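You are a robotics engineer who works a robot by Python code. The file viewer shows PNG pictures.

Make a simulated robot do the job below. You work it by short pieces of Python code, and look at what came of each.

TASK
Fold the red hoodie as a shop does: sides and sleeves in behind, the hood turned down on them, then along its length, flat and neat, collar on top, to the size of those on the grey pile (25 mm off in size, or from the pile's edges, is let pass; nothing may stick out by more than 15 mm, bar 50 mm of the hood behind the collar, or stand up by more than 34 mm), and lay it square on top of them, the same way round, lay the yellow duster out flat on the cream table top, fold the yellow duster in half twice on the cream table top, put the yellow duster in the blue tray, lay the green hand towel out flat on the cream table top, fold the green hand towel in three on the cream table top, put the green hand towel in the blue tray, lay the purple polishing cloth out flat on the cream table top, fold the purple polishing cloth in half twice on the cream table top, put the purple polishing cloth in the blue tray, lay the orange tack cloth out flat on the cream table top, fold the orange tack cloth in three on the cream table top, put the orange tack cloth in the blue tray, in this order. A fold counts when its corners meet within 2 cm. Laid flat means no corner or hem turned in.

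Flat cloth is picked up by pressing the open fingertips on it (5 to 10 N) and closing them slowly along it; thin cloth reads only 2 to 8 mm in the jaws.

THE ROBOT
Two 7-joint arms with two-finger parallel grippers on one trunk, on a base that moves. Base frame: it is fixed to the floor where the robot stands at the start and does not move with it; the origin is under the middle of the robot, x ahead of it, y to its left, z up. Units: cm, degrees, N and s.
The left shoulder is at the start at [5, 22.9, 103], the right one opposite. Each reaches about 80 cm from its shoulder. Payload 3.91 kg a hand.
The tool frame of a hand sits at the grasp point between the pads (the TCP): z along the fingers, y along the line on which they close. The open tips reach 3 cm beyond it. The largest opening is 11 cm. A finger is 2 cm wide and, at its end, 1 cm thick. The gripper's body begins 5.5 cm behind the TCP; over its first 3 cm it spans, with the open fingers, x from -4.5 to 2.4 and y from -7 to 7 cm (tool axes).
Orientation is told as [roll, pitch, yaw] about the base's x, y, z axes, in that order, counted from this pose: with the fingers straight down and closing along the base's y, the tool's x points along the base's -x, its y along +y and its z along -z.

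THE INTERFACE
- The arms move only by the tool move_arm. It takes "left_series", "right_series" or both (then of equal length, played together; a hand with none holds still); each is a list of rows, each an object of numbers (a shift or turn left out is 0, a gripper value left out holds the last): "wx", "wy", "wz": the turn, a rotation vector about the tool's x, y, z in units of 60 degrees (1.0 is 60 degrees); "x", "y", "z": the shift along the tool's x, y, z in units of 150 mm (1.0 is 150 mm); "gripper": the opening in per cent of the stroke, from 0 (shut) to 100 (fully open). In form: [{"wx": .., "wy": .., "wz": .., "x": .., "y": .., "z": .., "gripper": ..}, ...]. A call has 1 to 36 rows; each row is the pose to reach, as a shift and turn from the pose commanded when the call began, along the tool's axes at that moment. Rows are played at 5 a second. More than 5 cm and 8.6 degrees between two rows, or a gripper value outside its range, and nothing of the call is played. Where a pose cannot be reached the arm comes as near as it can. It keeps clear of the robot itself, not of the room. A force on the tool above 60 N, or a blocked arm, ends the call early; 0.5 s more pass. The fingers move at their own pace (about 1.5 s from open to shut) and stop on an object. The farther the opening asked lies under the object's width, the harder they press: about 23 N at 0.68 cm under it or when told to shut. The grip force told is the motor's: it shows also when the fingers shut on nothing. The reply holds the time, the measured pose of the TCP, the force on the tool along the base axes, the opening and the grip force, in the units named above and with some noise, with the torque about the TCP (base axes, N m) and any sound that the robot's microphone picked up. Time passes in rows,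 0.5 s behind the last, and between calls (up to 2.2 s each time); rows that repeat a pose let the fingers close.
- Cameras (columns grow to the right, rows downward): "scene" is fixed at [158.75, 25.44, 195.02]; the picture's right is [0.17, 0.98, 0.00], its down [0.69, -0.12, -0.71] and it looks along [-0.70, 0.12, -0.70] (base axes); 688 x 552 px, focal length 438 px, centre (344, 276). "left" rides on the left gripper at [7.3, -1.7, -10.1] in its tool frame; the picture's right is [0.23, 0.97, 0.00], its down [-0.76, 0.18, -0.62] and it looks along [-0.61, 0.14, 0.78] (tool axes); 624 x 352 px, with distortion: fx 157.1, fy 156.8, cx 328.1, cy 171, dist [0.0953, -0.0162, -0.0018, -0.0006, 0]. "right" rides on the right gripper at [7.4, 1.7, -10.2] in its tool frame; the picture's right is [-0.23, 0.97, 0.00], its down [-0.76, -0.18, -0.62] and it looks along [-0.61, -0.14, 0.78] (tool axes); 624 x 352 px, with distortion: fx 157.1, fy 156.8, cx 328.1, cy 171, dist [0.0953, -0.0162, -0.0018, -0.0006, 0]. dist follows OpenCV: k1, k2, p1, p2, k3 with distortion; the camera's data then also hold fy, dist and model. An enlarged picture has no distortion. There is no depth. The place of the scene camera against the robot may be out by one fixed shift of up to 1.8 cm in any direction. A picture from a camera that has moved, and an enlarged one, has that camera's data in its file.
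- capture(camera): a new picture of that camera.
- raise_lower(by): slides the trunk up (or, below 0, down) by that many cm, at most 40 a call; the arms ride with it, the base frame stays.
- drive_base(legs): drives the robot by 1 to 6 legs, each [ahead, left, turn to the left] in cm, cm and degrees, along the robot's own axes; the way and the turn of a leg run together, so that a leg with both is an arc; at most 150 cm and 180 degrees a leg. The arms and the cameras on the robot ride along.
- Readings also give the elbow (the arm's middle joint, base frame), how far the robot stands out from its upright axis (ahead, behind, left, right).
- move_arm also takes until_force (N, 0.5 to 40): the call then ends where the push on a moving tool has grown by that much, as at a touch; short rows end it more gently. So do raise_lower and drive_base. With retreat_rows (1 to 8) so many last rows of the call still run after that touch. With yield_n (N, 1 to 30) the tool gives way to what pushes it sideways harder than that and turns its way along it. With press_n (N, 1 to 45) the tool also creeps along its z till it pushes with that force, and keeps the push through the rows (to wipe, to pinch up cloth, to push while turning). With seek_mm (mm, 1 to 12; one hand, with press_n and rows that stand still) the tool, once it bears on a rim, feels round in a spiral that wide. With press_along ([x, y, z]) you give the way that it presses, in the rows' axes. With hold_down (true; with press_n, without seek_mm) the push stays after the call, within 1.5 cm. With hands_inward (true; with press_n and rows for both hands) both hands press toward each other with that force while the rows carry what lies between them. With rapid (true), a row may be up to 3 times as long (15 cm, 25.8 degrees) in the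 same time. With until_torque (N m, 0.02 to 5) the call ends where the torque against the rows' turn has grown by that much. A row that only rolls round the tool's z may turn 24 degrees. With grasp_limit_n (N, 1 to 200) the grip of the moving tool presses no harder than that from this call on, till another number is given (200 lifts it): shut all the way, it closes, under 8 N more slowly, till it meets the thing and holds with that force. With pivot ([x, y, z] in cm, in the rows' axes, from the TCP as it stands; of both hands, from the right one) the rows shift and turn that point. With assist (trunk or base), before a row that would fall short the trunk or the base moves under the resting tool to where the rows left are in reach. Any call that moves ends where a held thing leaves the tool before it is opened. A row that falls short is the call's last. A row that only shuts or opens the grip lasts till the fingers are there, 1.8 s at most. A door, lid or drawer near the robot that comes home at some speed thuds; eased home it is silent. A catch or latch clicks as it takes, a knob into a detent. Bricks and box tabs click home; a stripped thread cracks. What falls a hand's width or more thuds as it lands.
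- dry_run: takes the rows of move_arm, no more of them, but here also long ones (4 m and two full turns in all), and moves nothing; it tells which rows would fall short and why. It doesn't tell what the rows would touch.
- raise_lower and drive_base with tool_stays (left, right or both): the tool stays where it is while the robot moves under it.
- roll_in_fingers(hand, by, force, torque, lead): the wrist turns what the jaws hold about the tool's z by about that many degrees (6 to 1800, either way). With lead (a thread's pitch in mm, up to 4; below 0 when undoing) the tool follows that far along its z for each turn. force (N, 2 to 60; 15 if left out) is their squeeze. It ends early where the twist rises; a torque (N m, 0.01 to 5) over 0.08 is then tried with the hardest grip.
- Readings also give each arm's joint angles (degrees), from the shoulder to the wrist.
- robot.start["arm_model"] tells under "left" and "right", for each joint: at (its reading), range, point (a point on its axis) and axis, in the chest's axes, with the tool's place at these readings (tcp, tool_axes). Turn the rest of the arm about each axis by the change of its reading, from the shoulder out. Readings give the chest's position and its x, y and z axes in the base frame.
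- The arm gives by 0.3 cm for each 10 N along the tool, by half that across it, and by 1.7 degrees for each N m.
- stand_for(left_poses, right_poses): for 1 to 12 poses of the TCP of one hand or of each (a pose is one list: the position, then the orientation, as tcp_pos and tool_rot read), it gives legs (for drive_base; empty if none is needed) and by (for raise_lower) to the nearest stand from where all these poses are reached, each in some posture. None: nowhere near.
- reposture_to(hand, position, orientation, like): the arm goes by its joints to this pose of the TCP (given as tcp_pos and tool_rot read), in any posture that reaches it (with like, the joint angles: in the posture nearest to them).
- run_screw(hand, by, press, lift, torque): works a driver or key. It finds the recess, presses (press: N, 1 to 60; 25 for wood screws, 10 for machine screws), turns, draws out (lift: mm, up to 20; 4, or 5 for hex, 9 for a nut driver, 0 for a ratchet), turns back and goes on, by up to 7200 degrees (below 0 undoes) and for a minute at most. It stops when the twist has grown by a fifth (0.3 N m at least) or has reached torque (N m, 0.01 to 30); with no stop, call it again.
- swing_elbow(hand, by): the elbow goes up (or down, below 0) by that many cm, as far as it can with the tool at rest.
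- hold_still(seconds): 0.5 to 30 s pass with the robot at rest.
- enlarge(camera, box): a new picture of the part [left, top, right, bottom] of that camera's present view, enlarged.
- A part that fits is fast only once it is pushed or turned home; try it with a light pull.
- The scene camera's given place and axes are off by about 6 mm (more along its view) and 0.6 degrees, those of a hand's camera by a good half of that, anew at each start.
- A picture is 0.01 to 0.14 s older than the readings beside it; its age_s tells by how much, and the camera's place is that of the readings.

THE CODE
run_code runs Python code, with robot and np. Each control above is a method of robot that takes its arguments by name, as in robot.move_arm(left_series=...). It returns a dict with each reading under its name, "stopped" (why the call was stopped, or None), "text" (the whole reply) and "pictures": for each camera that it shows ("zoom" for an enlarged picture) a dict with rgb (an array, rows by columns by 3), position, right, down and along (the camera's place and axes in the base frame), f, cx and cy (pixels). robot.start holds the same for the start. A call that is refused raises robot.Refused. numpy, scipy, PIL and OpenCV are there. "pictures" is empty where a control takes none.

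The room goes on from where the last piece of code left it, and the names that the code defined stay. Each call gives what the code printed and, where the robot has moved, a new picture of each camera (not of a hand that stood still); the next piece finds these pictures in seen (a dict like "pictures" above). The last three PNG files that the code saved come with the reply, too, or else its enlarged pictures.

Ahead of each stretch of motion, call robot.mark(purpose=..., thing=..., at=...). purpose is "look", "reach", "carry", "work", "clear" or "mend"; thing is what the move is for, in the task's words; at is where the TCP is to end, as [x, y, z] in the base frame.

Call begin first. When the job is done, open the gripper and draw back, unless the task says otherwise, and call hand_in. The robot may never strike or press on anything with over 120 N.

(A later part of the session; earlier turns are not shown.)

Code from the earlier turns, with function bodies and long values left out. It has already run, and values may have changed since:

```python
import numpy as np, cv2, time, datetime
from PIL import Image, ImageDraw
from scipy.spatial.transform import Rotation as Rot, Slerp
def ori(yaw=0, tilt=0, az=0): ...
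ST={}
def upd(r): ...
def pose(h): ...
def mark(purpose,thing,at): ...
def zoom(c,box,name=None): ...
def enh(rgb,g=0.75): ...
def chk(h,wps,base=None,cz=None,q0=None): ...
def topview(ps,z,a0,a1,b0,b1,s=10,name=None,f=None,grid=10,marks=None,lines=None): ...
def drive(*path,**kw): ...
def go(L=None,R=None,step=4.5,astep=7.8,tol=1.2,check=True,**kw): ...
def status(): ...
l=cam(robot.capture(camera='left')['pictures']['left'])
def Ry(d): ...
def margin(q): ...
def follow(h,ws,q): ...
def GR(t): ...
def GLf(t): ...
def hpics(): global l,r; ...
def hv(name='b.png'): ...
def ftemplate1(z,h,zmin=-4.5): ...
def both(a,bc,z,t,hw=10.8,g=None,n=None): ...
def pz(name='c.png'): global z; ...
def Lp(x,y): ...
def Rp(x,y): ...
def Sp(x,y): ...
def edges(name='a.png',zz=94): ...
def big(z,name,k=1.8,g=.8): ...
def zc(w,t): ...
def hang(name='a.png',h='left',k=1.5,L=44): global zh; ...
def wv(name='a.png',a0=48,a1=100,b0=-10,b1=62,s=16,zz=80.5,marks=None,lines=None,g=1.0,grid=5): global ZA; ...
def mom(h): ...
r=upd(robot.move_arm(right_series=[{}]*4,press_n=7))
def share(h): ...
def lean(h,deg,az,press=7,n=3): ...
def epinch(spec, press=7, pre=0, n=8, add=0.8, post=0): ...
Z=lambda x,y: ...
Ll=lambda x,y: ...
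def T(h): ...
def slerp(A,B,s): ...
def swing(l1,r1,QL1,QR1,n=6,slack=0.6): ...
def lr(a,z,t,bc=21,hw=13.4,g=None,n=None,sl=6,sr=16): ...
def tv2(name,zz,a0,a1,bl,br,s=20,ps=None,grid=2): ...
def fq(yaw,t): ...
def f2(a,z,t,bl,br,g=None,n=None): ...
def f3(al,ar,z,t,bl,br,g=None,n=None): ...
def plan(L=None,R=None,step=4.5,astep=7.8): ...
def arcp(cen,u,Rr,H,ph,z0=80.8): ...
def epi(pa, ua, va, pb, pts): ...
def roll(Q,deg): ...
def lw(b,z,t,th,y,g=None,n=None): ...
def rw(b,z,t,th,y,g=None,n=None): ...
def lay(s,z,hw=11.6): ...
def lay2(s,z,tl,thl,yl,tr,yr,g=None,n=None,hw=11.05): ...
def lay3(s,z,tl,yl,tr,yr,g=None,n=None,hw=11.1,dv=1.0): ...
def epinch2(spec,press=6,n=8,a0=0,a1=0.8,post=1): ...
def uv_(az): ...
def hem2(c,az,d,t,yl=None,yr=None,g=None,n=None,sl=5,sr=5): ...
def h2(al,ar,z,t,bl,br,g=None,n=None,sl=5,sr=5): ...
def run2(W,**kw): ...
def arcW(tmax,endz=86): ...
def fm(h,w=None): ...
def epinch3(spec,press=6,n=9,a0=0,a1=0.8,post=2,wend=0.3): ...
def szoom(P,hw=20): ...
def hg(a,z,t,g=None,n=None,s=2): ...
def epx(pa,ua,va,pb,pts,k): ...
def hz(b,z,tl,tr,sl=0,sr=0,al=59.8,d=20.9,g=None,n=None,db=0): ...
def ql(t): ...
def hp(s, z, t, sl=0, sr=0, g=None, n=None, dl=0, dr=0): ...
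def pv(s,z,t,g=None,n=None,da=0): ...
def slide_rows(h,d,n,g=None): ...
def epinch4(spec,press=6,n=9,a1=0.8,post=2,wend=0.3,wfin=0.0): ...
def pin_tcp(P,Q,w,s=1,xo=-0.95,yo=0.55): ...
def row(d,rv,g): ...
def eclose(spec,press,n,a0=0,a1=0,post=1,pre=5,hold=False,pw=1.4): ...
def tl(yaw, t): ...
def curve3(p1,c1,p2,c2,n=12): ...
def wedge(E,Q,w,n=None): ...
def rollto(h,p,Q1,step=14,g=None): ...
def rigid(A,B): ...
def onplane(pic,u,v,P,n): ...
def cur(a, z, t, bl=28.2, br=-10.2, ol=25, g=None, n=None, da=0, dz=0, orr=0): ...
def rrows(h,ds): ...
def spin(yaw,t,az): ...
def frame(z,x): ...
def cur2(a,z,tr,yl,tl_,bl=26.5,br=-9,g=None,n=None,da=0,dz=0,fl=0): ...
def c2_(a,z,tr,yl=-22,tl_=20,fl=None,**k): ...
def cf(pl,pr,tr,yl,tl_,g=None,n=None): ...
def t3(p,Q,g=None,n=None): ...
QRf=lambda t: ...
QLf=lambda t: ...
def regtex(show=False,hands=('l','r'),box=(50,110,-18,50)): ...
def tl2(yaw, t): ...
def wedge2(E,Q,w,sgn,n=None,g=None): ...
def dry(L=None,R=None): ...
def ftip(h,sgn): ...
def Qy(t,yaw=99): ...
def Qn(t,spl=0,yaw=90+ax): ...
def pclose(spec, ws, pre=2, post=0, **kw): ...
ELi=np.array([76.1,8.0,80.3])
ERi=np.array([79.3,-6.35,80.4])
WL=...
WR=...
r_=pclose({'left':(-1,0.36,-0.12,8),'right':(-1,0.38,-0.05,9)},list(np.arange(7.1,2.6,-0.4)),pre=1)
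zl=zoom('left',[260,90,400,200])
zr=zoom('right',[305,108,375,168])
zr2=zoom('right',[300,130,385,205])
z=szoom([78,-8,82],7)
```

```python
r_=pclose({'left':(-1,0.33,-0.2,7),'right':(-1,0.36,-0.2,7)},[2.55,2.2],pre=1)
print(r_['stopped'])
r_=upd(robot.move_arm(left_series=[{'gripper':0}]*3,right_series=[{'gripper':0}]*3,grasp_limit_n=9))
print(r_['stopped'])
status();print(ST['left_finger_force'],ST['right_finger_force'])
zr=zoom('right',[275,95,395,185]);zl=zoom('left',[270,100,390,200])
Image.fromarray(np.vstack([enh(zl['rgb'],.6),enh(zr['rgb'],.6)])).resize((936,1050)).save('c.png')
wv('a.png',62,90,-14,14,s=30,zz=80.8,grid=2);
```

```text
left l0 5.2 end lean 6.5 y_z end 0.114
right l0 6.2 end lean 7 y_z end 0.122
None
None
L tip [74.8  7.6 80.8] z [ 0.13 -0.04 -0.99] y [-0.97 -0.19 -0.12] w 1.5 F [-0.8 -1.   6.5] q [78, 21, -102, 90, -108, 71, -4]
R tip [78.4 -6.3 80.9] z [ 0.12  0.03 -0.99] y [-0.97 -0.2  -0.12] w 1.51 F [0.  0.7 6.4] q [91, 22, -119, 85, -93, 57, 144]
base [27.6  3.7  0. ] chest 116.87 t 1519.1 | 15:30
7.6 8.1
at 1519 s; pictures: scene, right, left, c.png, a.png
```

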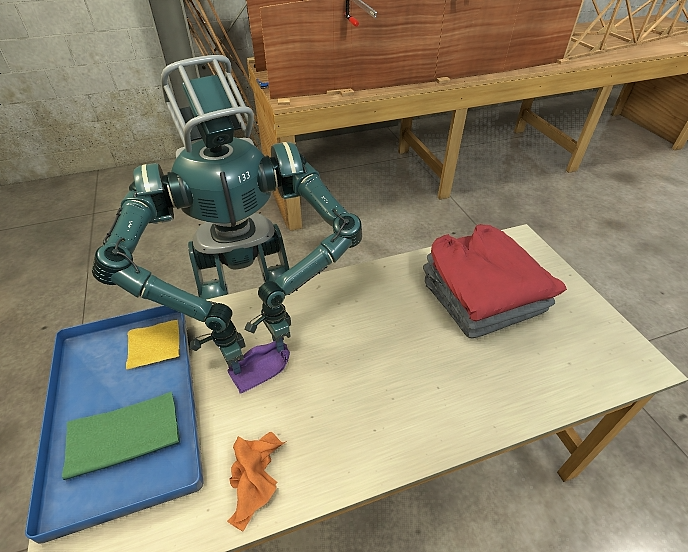

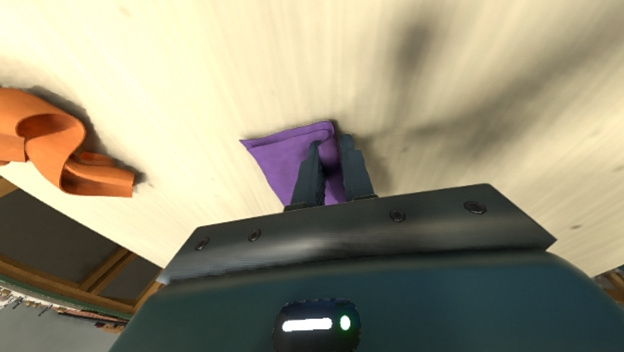

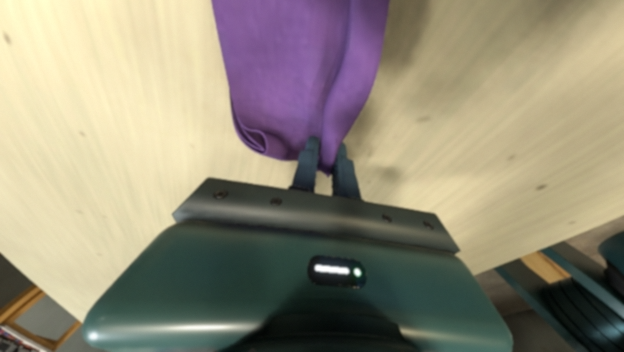

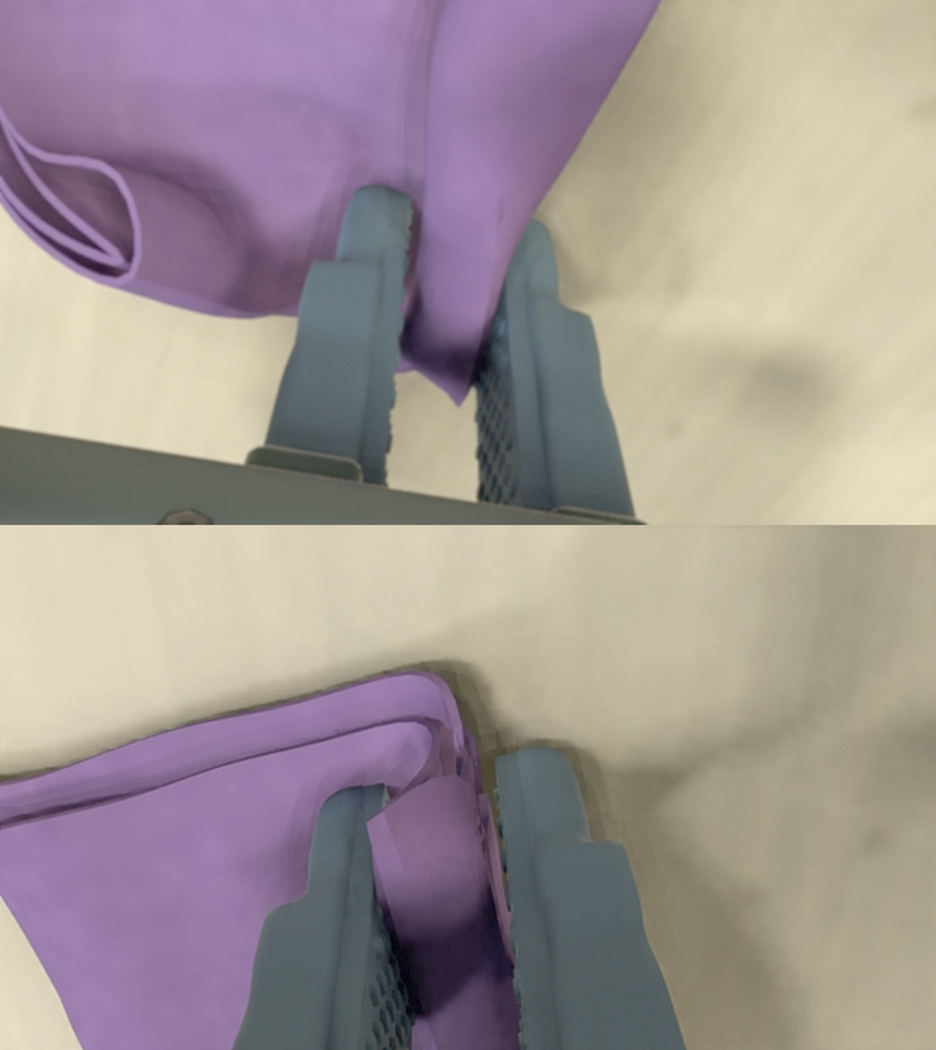

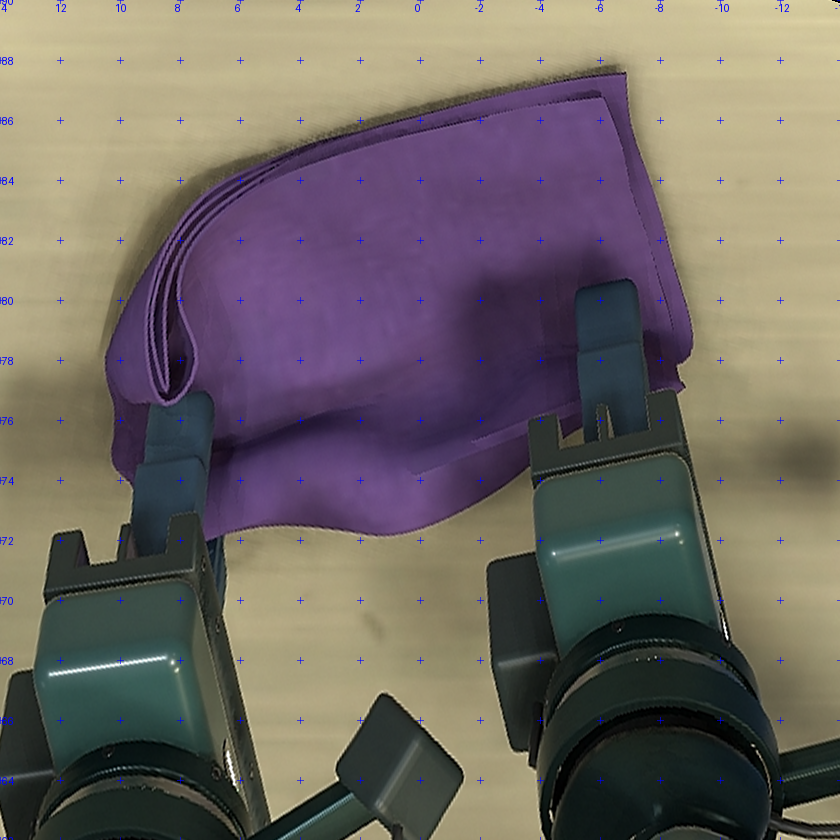

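```python
mark('carry','purple polishing cloth',[57,-54,84])
pl,Ql=pose('left');pr,Qr=pose('right')
go(L=[(pl+[0,0,0.4],Ql,None,2),(pl+[0.3,0.1,2],Ql,None,2),(pl+[1.0,0.25,5],Ql,None,2)],R=[(pr+[0,0,0.4],Qr,None,2),(pr+[0.3,0.05,2],Qr,None,2),(pr+[1.0,0.2,5],Qr,None,2)])
status();print(ST['left_finger_force'],ST['right_finger_force'])
zr=zoom('right',[235,75,415,195]);zl=zoom('left',[220,60,420,200])
Image.fromarray(np.vstack([enh(zl['rgb'],.6),enh(zr['rgb'],.6)])).resize((936,1050)).save('c.png')
wv('a.png',62,90,-14,14,s=30,zz=80.8,grid=2);
```

```text
L tip [75.9  8.2 85.4] z [ 0.12 -0.03 -0.99] y [-0.97 -0.2  -0.11] w 0.63 F [0.3 0.3 0.2] q [82, 22, -98, 92, -103, 75, -6]
R tip [79.5 -6.4 85.6] z [ 0.12  0.02 -0.99] y [-0.97 -0.21 -0.12] w 1.4 F [ 0.3  0.7 -0.5] q [96, 23, -116, 86, -89, 62, 142]
base [27.6  3.7  0. ] chest 116.74 t 1520.8 | 15:30
12.6 7.7
at 1521 s; pictures: scene, right, left, c.png, a.png
```

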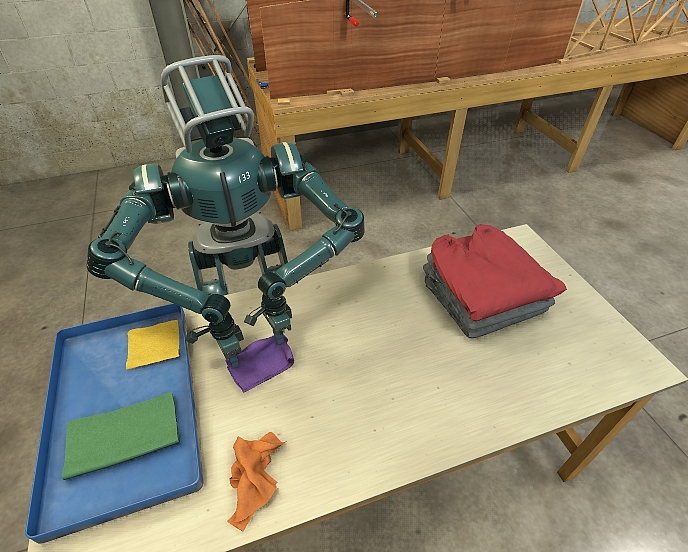

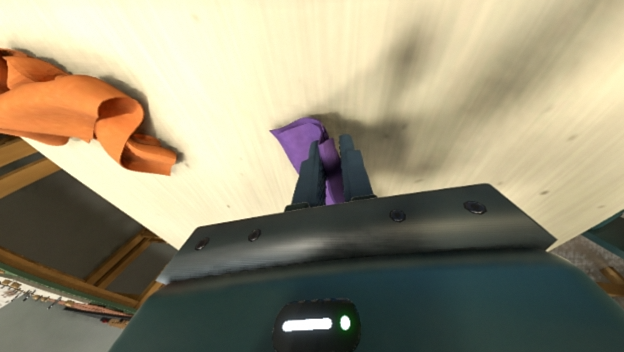

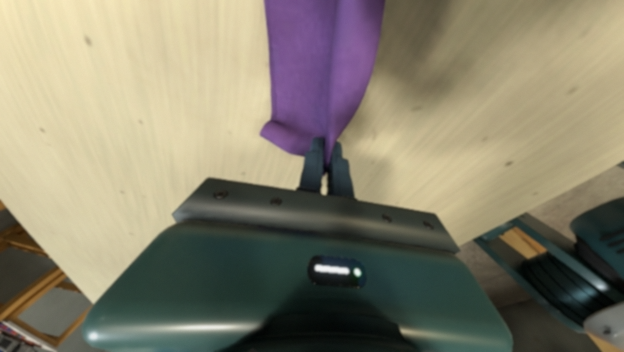

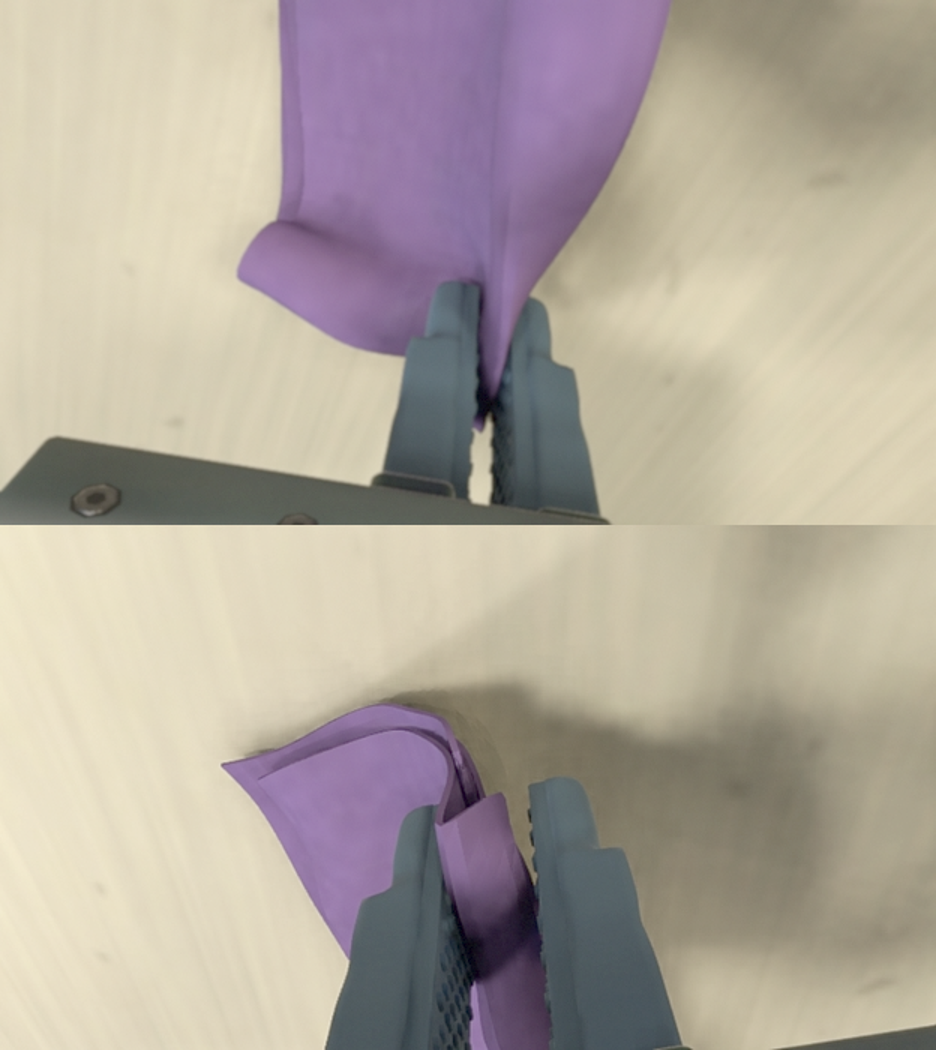

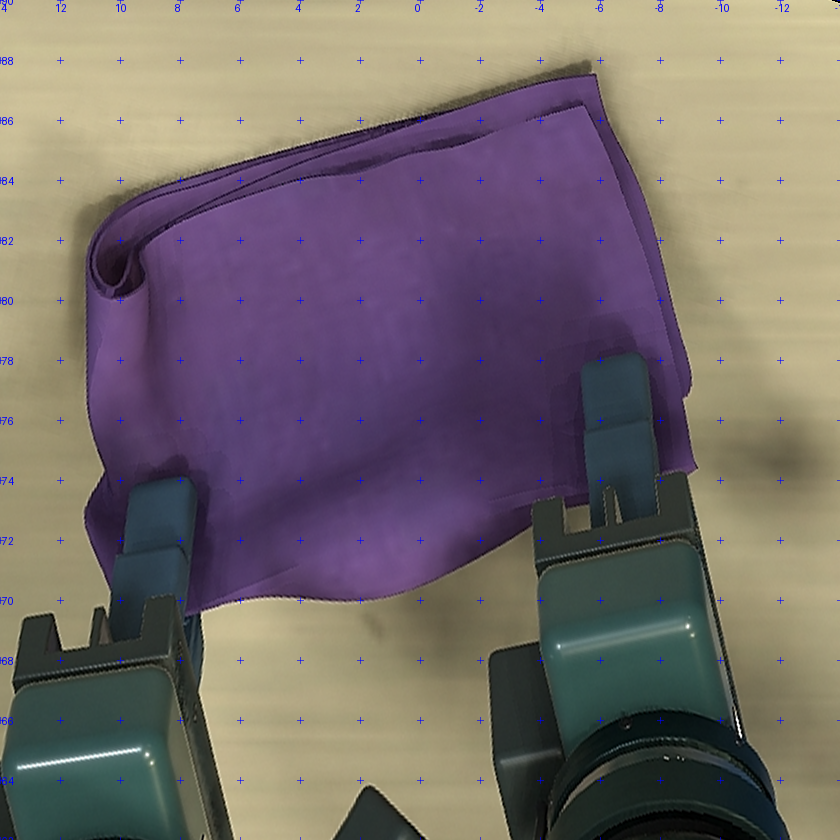

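```python
def Qs(yaw,t,spl=0):
    u=np.array([np.cos(np.radians(yaw)),np.sin(np.radians(yaw)),0])
    Q=ori(90+yaw,abs(t),yaw+180 if t>=0 else yaw)
    return Rot.from_rotvec(u*np.radians(-spl)).as_matrix()@Q
def pair(a,b,z,yaw,t,sp=15.05,gl=None,gr=None,n=None,dzl=0):
    v=np.array([-np.sin(np.radians(yaw)),np.cos(np.radians(yaw)),0]);c=np.array([a,b,z],float)
    return t3(c+v*sp/2+[0,0,dzl],Qs(yaw-1,t,3),gl,n),t3(c-v*sp/2,Qs(yaw-1,t),gr,n)
def gop(ps,**kw): return go(L=[p[0] for p in ps],R=[p[1] for p in ps],**kw)
for ps in([pair(64,-46,98,0,0),pair(66,-46,91,0,0),pair(60.5,-46,82,0,-6),pair(57,-46,82,0,5)],):
    chk('left',[p[0] for p in ps],base=[14,-42,0]);chk('right',[p[1] for p in ps],base=[14,-42,0])
gop([pair(79.0,1.0,89,12,-4),pair(78.5,0.3,94,6,0),pair(77.7,-0.4,97.5,0,3)])
status()
z=szoom([79,0,94],22); big(z,'c.png',1.4,.6)
zr=zoom('right',[255,85,395,185]);big(zr,'b.png',1.4,.6)
```

```text
l [ 64. -38. 101.] [ 93  18 -88  83 -86  90 -27] err 0.0 elbow [ 49. -11. 118.]
l [ 66. -38.  94.] [ 87  16 -92  77 -91  84 -31] err 0.0 elbow [ 49. -12. 115.]
l [ 60. -38.  85.] [  78   21  -98   93 -107   74  -16] err 0.0 elbow [ 48. -10. 110.]
l [ 57. -38.  85.] [ 77  21 -96  91 -97  78 -20] err 0.0 elbow [ 48. -10. 110.]
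r [ 64. -54. 101.] [ 108   27 -110   89  -73   79  148] err 0.0 elbow [ 46. -77. 125.]
r [ 66. -54.  94.] [ 101   24 -113   83  -77   73  146] err 0.0 elbow [ 48. -76. 121.]
r [ 60. -54.  85.] [  94   28 -119   99  -97   61  165] err 0.0 elbow [ 47. -78. 118.]
r [ 57. -54.  85.] [  93   28 -117   97  -86   66  158] err 0.0 elbow [ 47. -78. 117.]
L tip [77.8  7.  98.3] z [-0.06 -0.05 -1.  ] y [-1.    0.02  0.05] w 0.63 F [-0.   0.5  0. ] q [93, 17, -88, 78, -84, 92, -30]
R tip [77.7 -7.6 97.9] z [-0.06  0.   -1.  ] y [-1.    0.02  0.06] w 1.41 F [-0.1 -0.4 -0.1] q [107, 25, -110, 84, -70, 81, 146]
base [27.6  3.7  0. ] chest 116.72 t 1522.3 | 15:30
at 1524 s; pictures: scene, right, left, c.png, b.png
```

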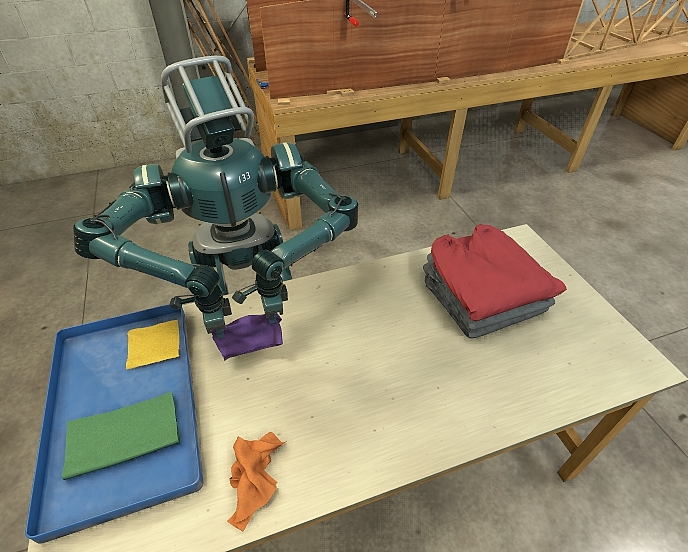

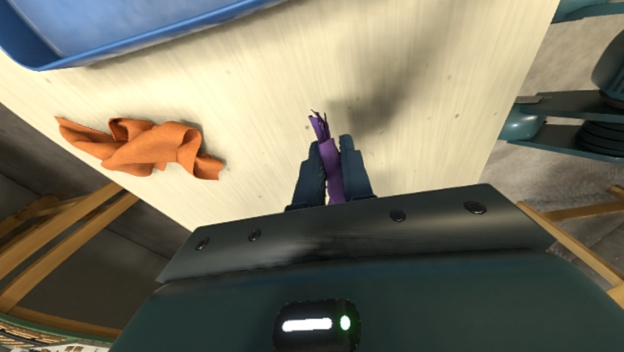

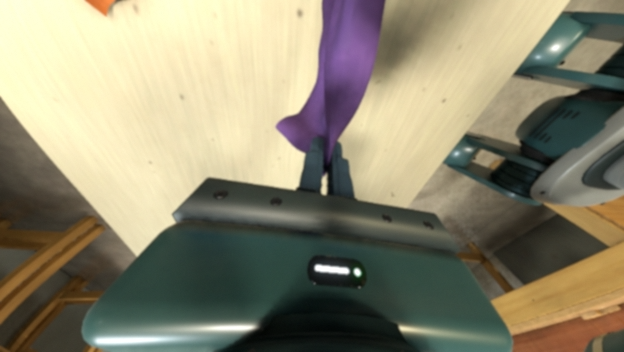

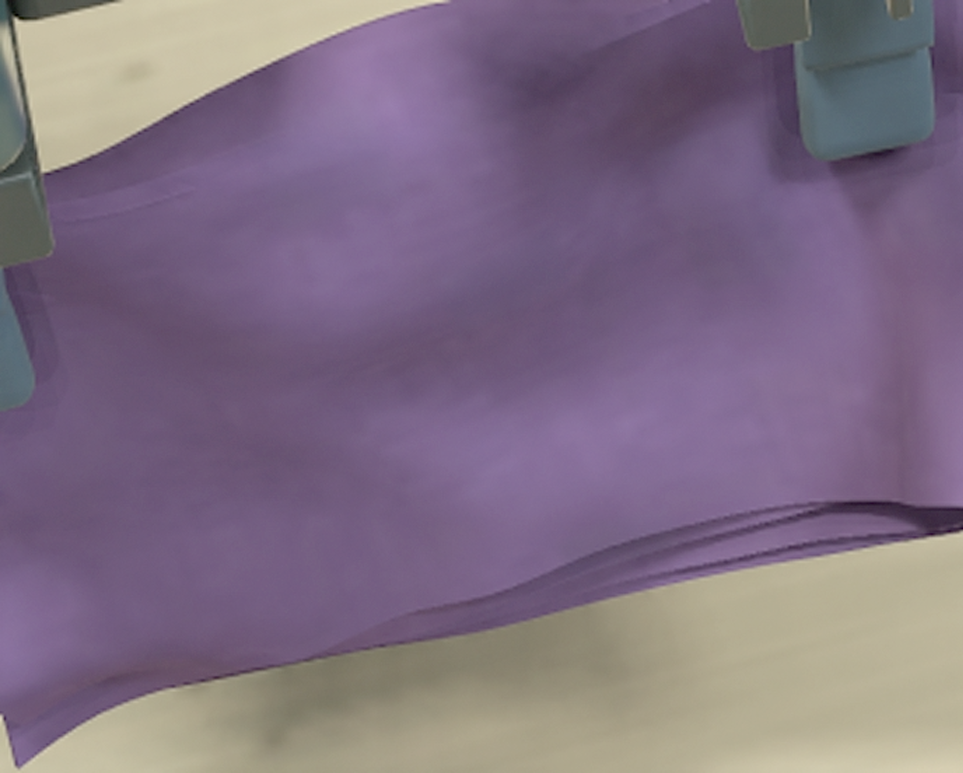

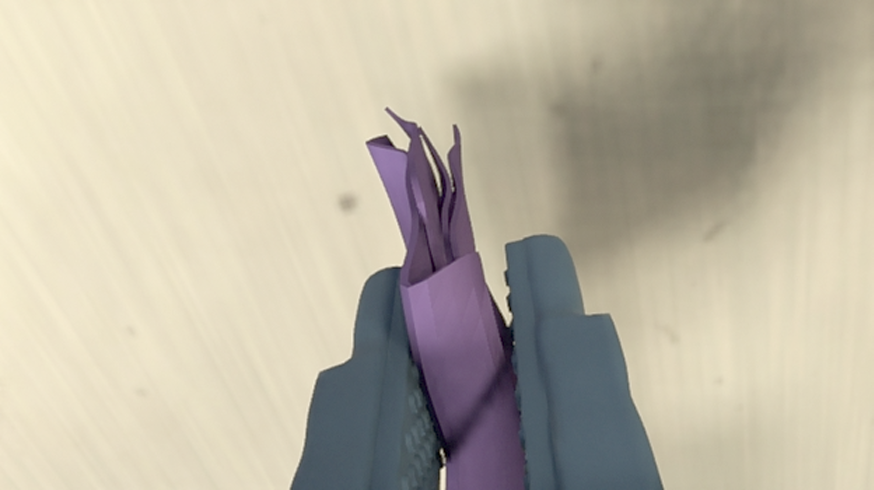

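```python
drive([15.5,-14,0],[14.5,-42,0])
status()
wv('a.png',44,90,-62,-22,s=20,zz=81.2,grid=5)
hpics()
zr=zoom('right',[255,85,395,185]);big(zr,'b.png',1.4,.6)
topview([l,r],81.1,44,90,-62,-22,s=18,name='c.png',grid=5);
```

```text
L tip [ 64.3 -38.3  98.2] z [-0.05 -0.05 -1.  ] y [-1.    0.03  0.05] w 0.63 F [0.9 0.4 0. ] q [93, 17, -88, 79, -84, 92, -30]
R tip [ 64.3 -52.9  97.9] z [-0.05  0.   -1.  ] y [-1.    0.02  0.05] w 1.41 F [-0.9 -0.7 -0.1] q [107, 24, -110, 84, -70, 81, 146]
base [ 14.1 -42.2  -0.1] chest 116.72 t 1529.0 | 15:31
at 1530 s; pictures: scene, right, left, a.png, b.png, c.png
```

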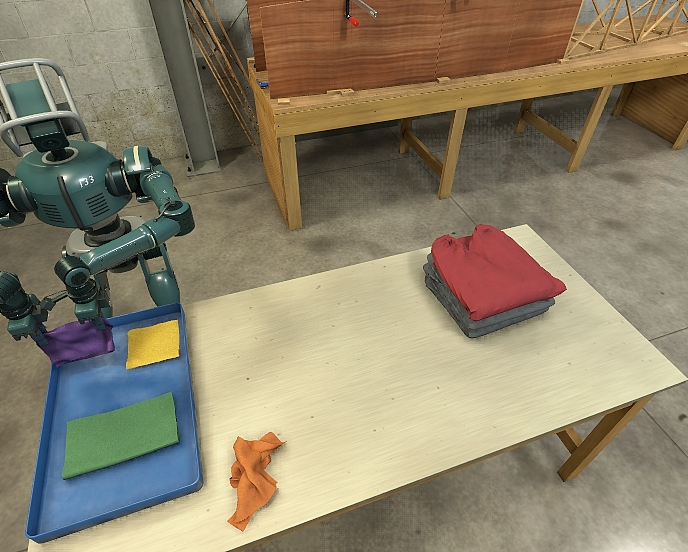

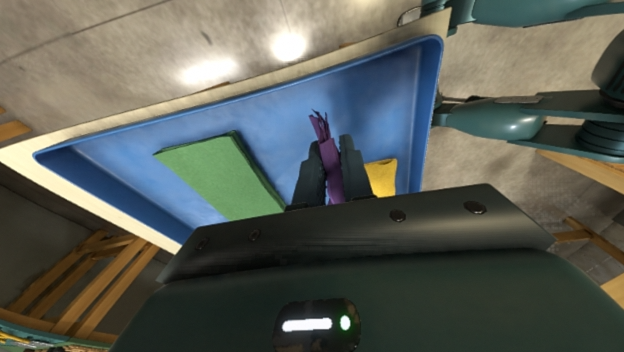

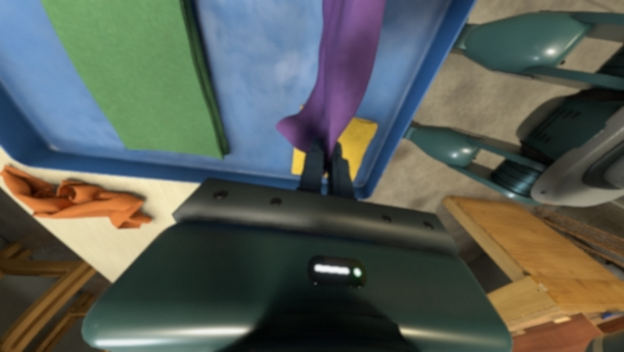

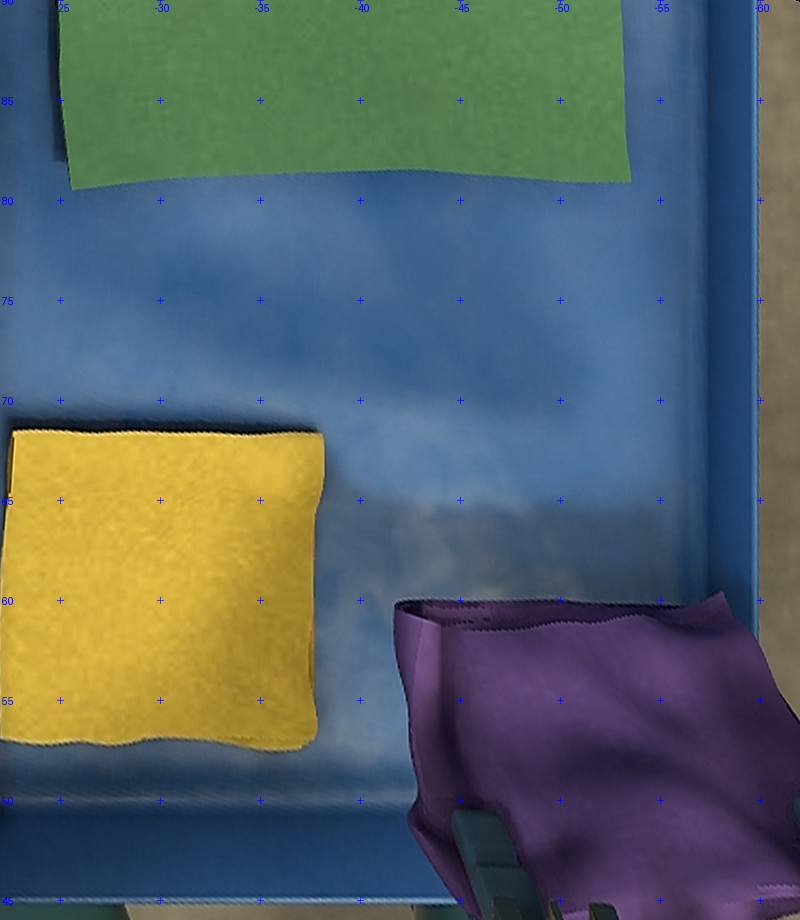

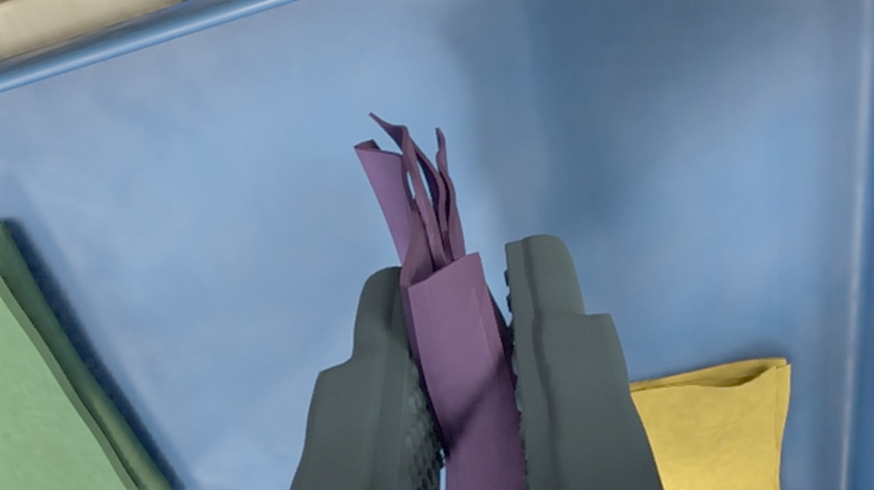

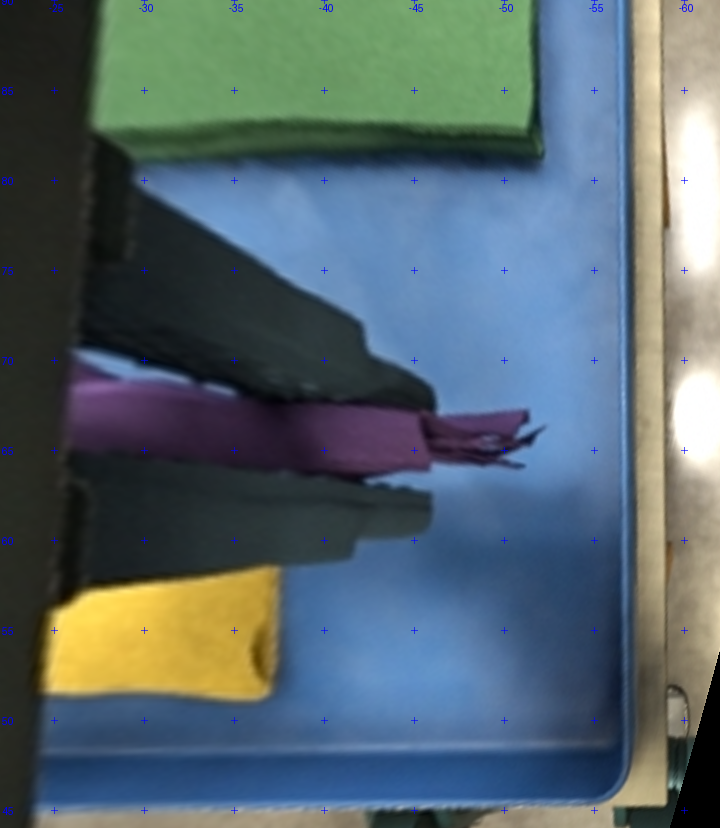

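```python
B0=-46.2
ps=[pair(68.5,B0,93,0,0,14.7),pair(69.3,B0,90.3,0,-2,14.7,n=2),pair(68,B0,89.2,0,-3,14.7,n=2),pair(65.8,B0,88.0,0,-3,14.7,n=2,dzl=0.2),pair(63.5,B0,86.5,0,-4,14.7,n=2,dzl=0.3),pair(61.3,B0,84.7,0,-4,14.7,n=2,dzl=0.4),pair(59.6,B0,83.0,0,-4,14.7,n=2,dzl=0.5)]
gop(ps)
status()
wv('a.png',46,74,-62,-30,s=28,zz=81.5,grid=2)
zr=zoom('right',[215,65,415,195]);zl=zoom('left',[200,60,420,200])
Image.fromarray(np.vstack([enh(zl['rgb'],.6),enh(zr['rgb'],.6)])).resize((936,1050)).save('c.png')
```

```text
L tip [ 59.7 -39.   84. ] z [ 0.07 -0.05 -1.  ] y [-1.    0.01 -0.07] w 0.63 F [-0.2 -0.2 -0.5] q [81, 21, -98, 94, -103, 75, -15]
R tip [ 59.5 -53.8  83.5] z [ 0.07  0.   -1.  ] y [-1.    0.02 -0.07] w 1.4 F [-0.6  0.5  0.6] q [97, 28, -121, 100, -92, 60, 163]
base [ 14.1 -42.2  -0.1] chest 116.66 t 1533.0 | 15:32
at 1533 s; pictures: scene, right, left, a.png, c.png
```

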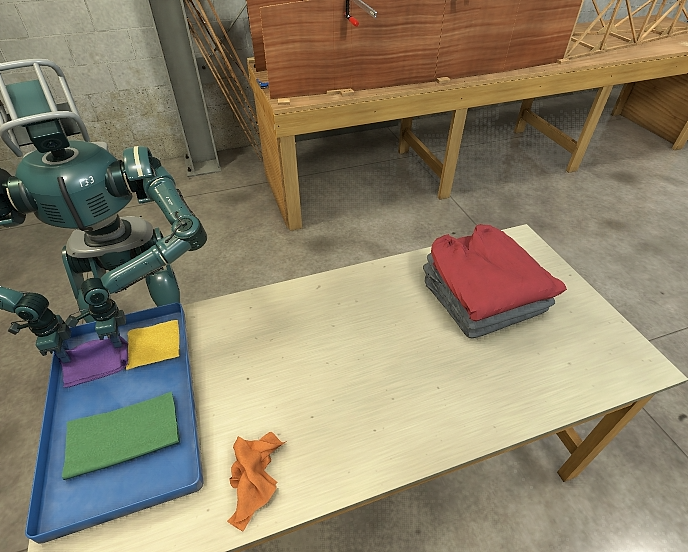

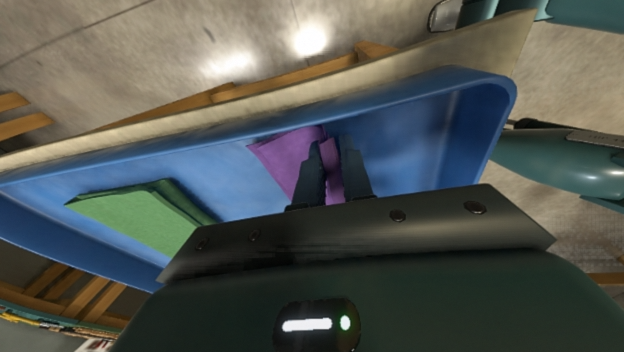

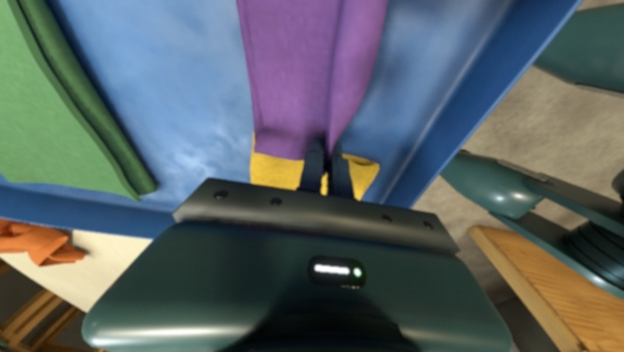

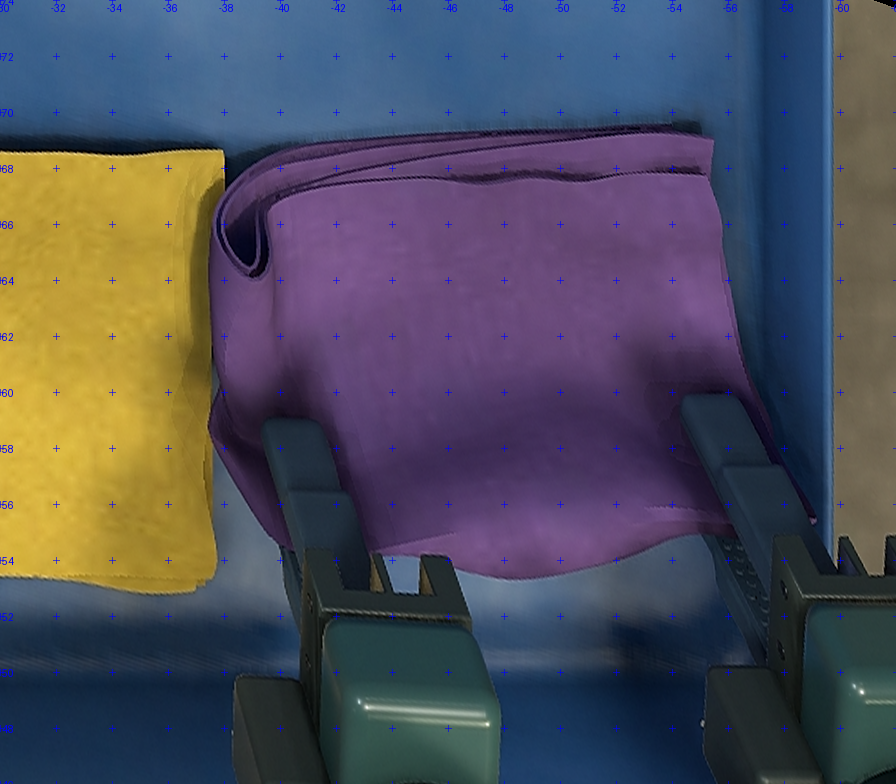

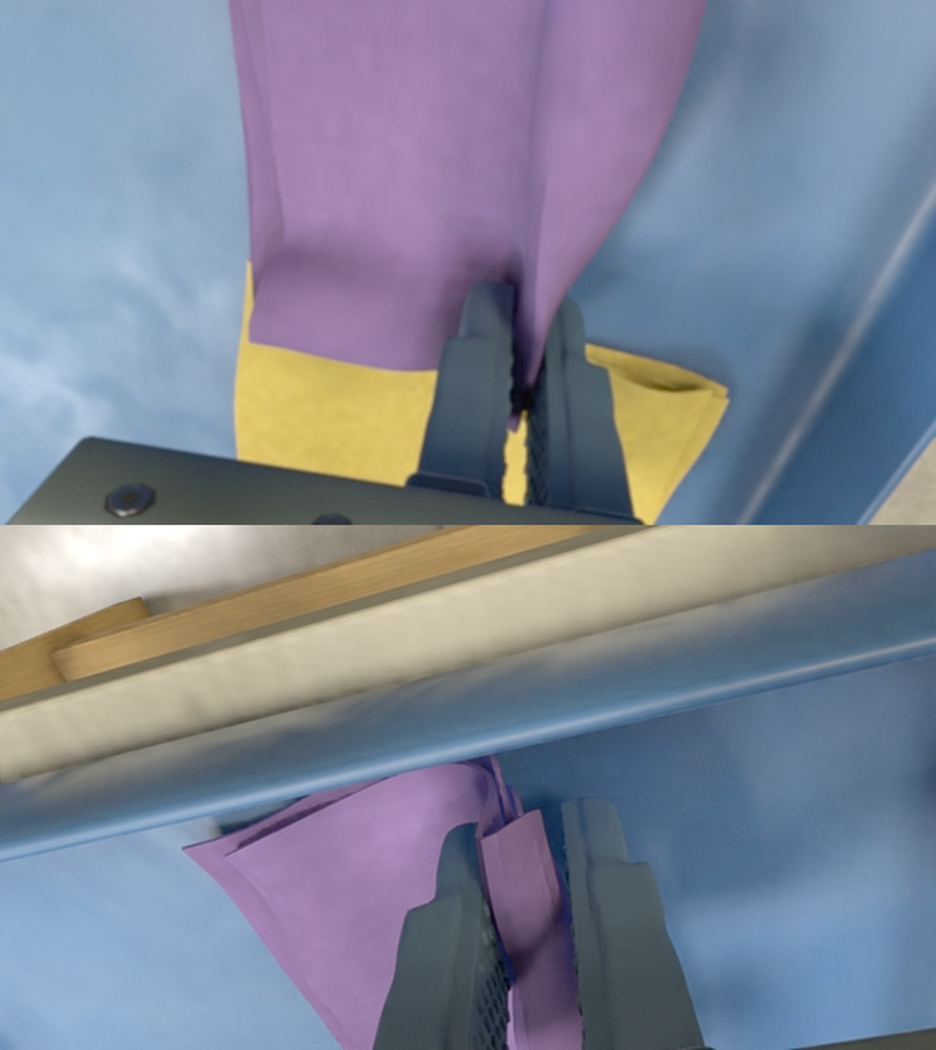

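```python
EL=np.array([58.7,-39.0,82.1]);ER=np.array([58.9,-53.7,81.7])
WL=[wedge2(EL,Qs(-1,-3,3),0.63,1,3,0)];WR=[wedge2(ER,Qs(-1,-3),1.4,1,3,0)]
WL[0]=WL[0][:2]+(None,3);WR[0]=WR[0][:2]+(None,3)
go(L=WL,R=WR)
status()
WL=[];WR=[]
for w,t in((2.0,0),(3.0,3),(4.2,6),(5.4,8),(6.6,9),(7.0,9),(7.0,9)):
    WL.append(wedge2(EL,Qs(-1,t,3),w,1,1));WR.append(wedge2(ER,Qs(-1,t),w,1,1))
go(L=WL,R=WR,grasp_limit_n=200)
status()
wv('a.png',46,74,-62,-30,s=28,zz=81.5,grid=2)
zr=zoom('right',[215,65,435,205]);zl=zoom('left',[200,60,440,210])
Image.fromarray(np.vstack([enh(zl['rgb'],.6),enh(zr['rgb'],.6)])).resize((936,1050)).save('c.png')
```

```text
L tip [ 58.4 -38.9  82.6] z [ 0.06 -0.06 -1.  ] y [-1.    0.02 -0.06] w 0.63 F [ 0.7 -0.8  0.2] q [79, 22, -99, 96, -104, 74, -14]
R tip [ 58.2 -53.7  82.3] z [ 0.05 -0.   -1.  ] y [-1.    0.02 -0.05] w 1.4 F [-0.2  0.6 -0.1] q [96, 27, -122, 102, -94, 60, 165]
base [ 14.1 -42.2  -0.1] chest 116.66 t 1534.0 | 15:32
L tip [ 55.3 -39.   83.3] z [-0.16 -0.05 -0.99] y [-0.99  0.02  0.16] w 7.02 F [-0.6 -0.3  0.2] q [78, 20, -97, 92, -92, 80, -20]
R tip [ 55.5 -53.6  82.7] z [-0.16  0.   -0.99] y [-0.99  0.02  0.16] w 7.06 F [0.9 0.8 0.5] q [94, 28, -119, 98, -80, 66, 156]
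base [ 14.1 -42.2  -0.1] chest 116.65 t 1535.5 | 15:32
at 1536 s; pictures: scene, right, left, a.png, c.png
```

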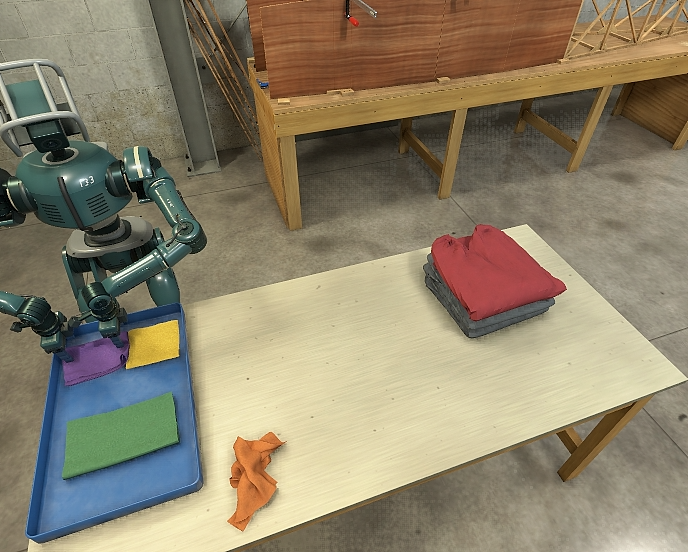

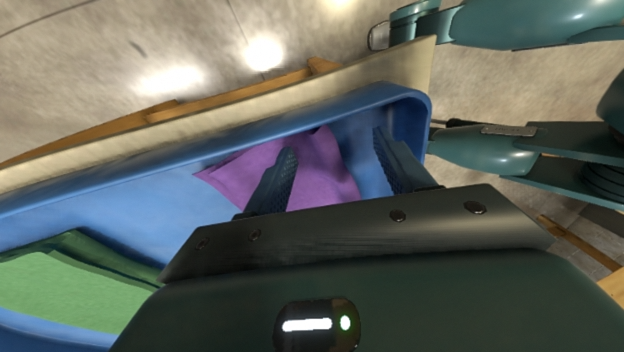

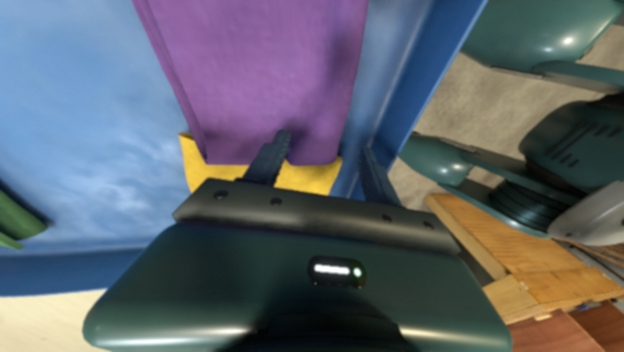

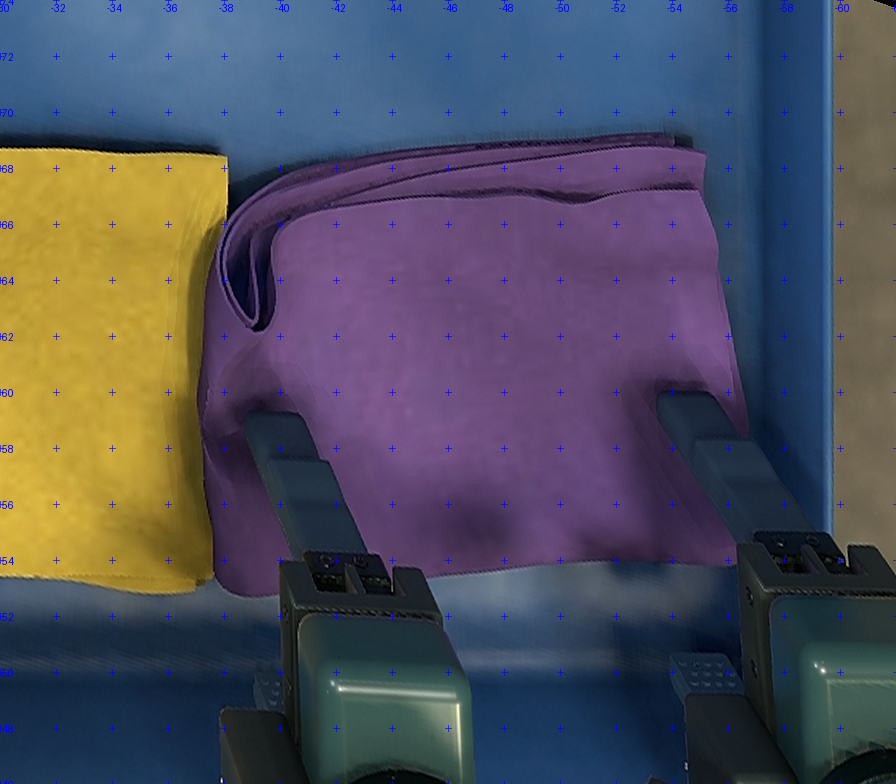

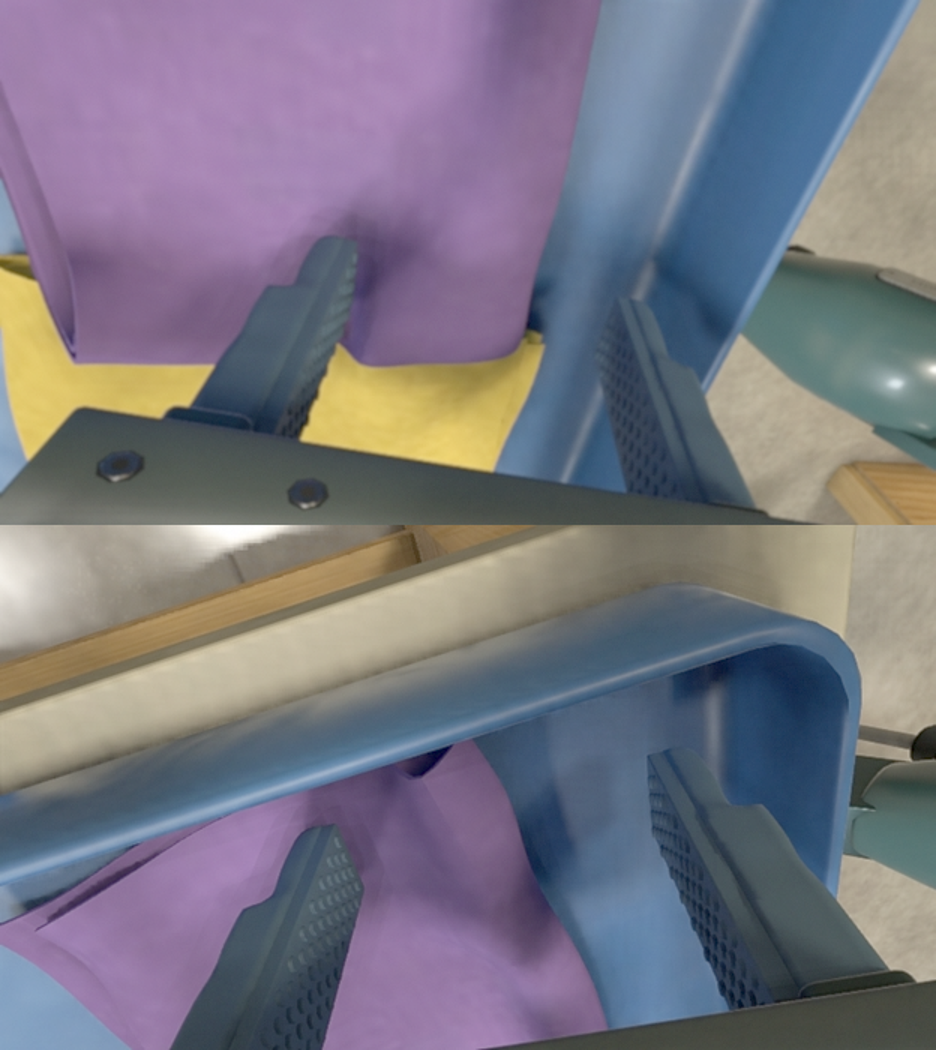

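```python
mark('clear','purple polishing cloth',[56,-52,92])
WL=[wedge2(EL+[0,0,2.5],Qs(-1,8,3),7,1,2),t3([54,-33,92],Qs(-1,4,3),2.5,4)]
WR=[wedge2(ER+[0,0,2.5],Qs(-1,8),7,1,2),t3([52.5,-49.5,91],Qs(-8,4),2.5,4)]
go(L=WL,R=WR)
status()
wv('a.png',46,74,-62,-30,s=28,zz=81.5,grid=2)
zr=zoom('right',[165,45,385,195]);zl=zoom('left',[150,0,400,170])
Image.fromarray(np.vstack([enh(zl['rgb'],.6),enh(zr['rgb'],.6)])).resize((936,1050)).save('c.png')
z=szoom([61,-47,82],24); big(z,'b.png',1.5,.6)
```

```text
L tip [ 54.  -32.8  92.5] z [-0.07 -0.05 -1.  ] y [-1.    0.03  0.07] w 2.53 F [ 0.   0.2 -0.3] q [88, 35, -92, 109, -88, 85, -17]
R tip [ 52.8 -49.5  91.7] z [-0.07  0.01 -1.  ] y [-0.99  0.14  0.07] w 2.46 F [ 0.6 -0.4 -0.3] q [116, 20, -127, 110, -68, 58, 172]
base [ 14.1 -42.2  -0.1] chest 116.64 t 1537.2 | 15:32
at 1537 s; pictures: scene, right, left, a.png, c.png, b.png
```

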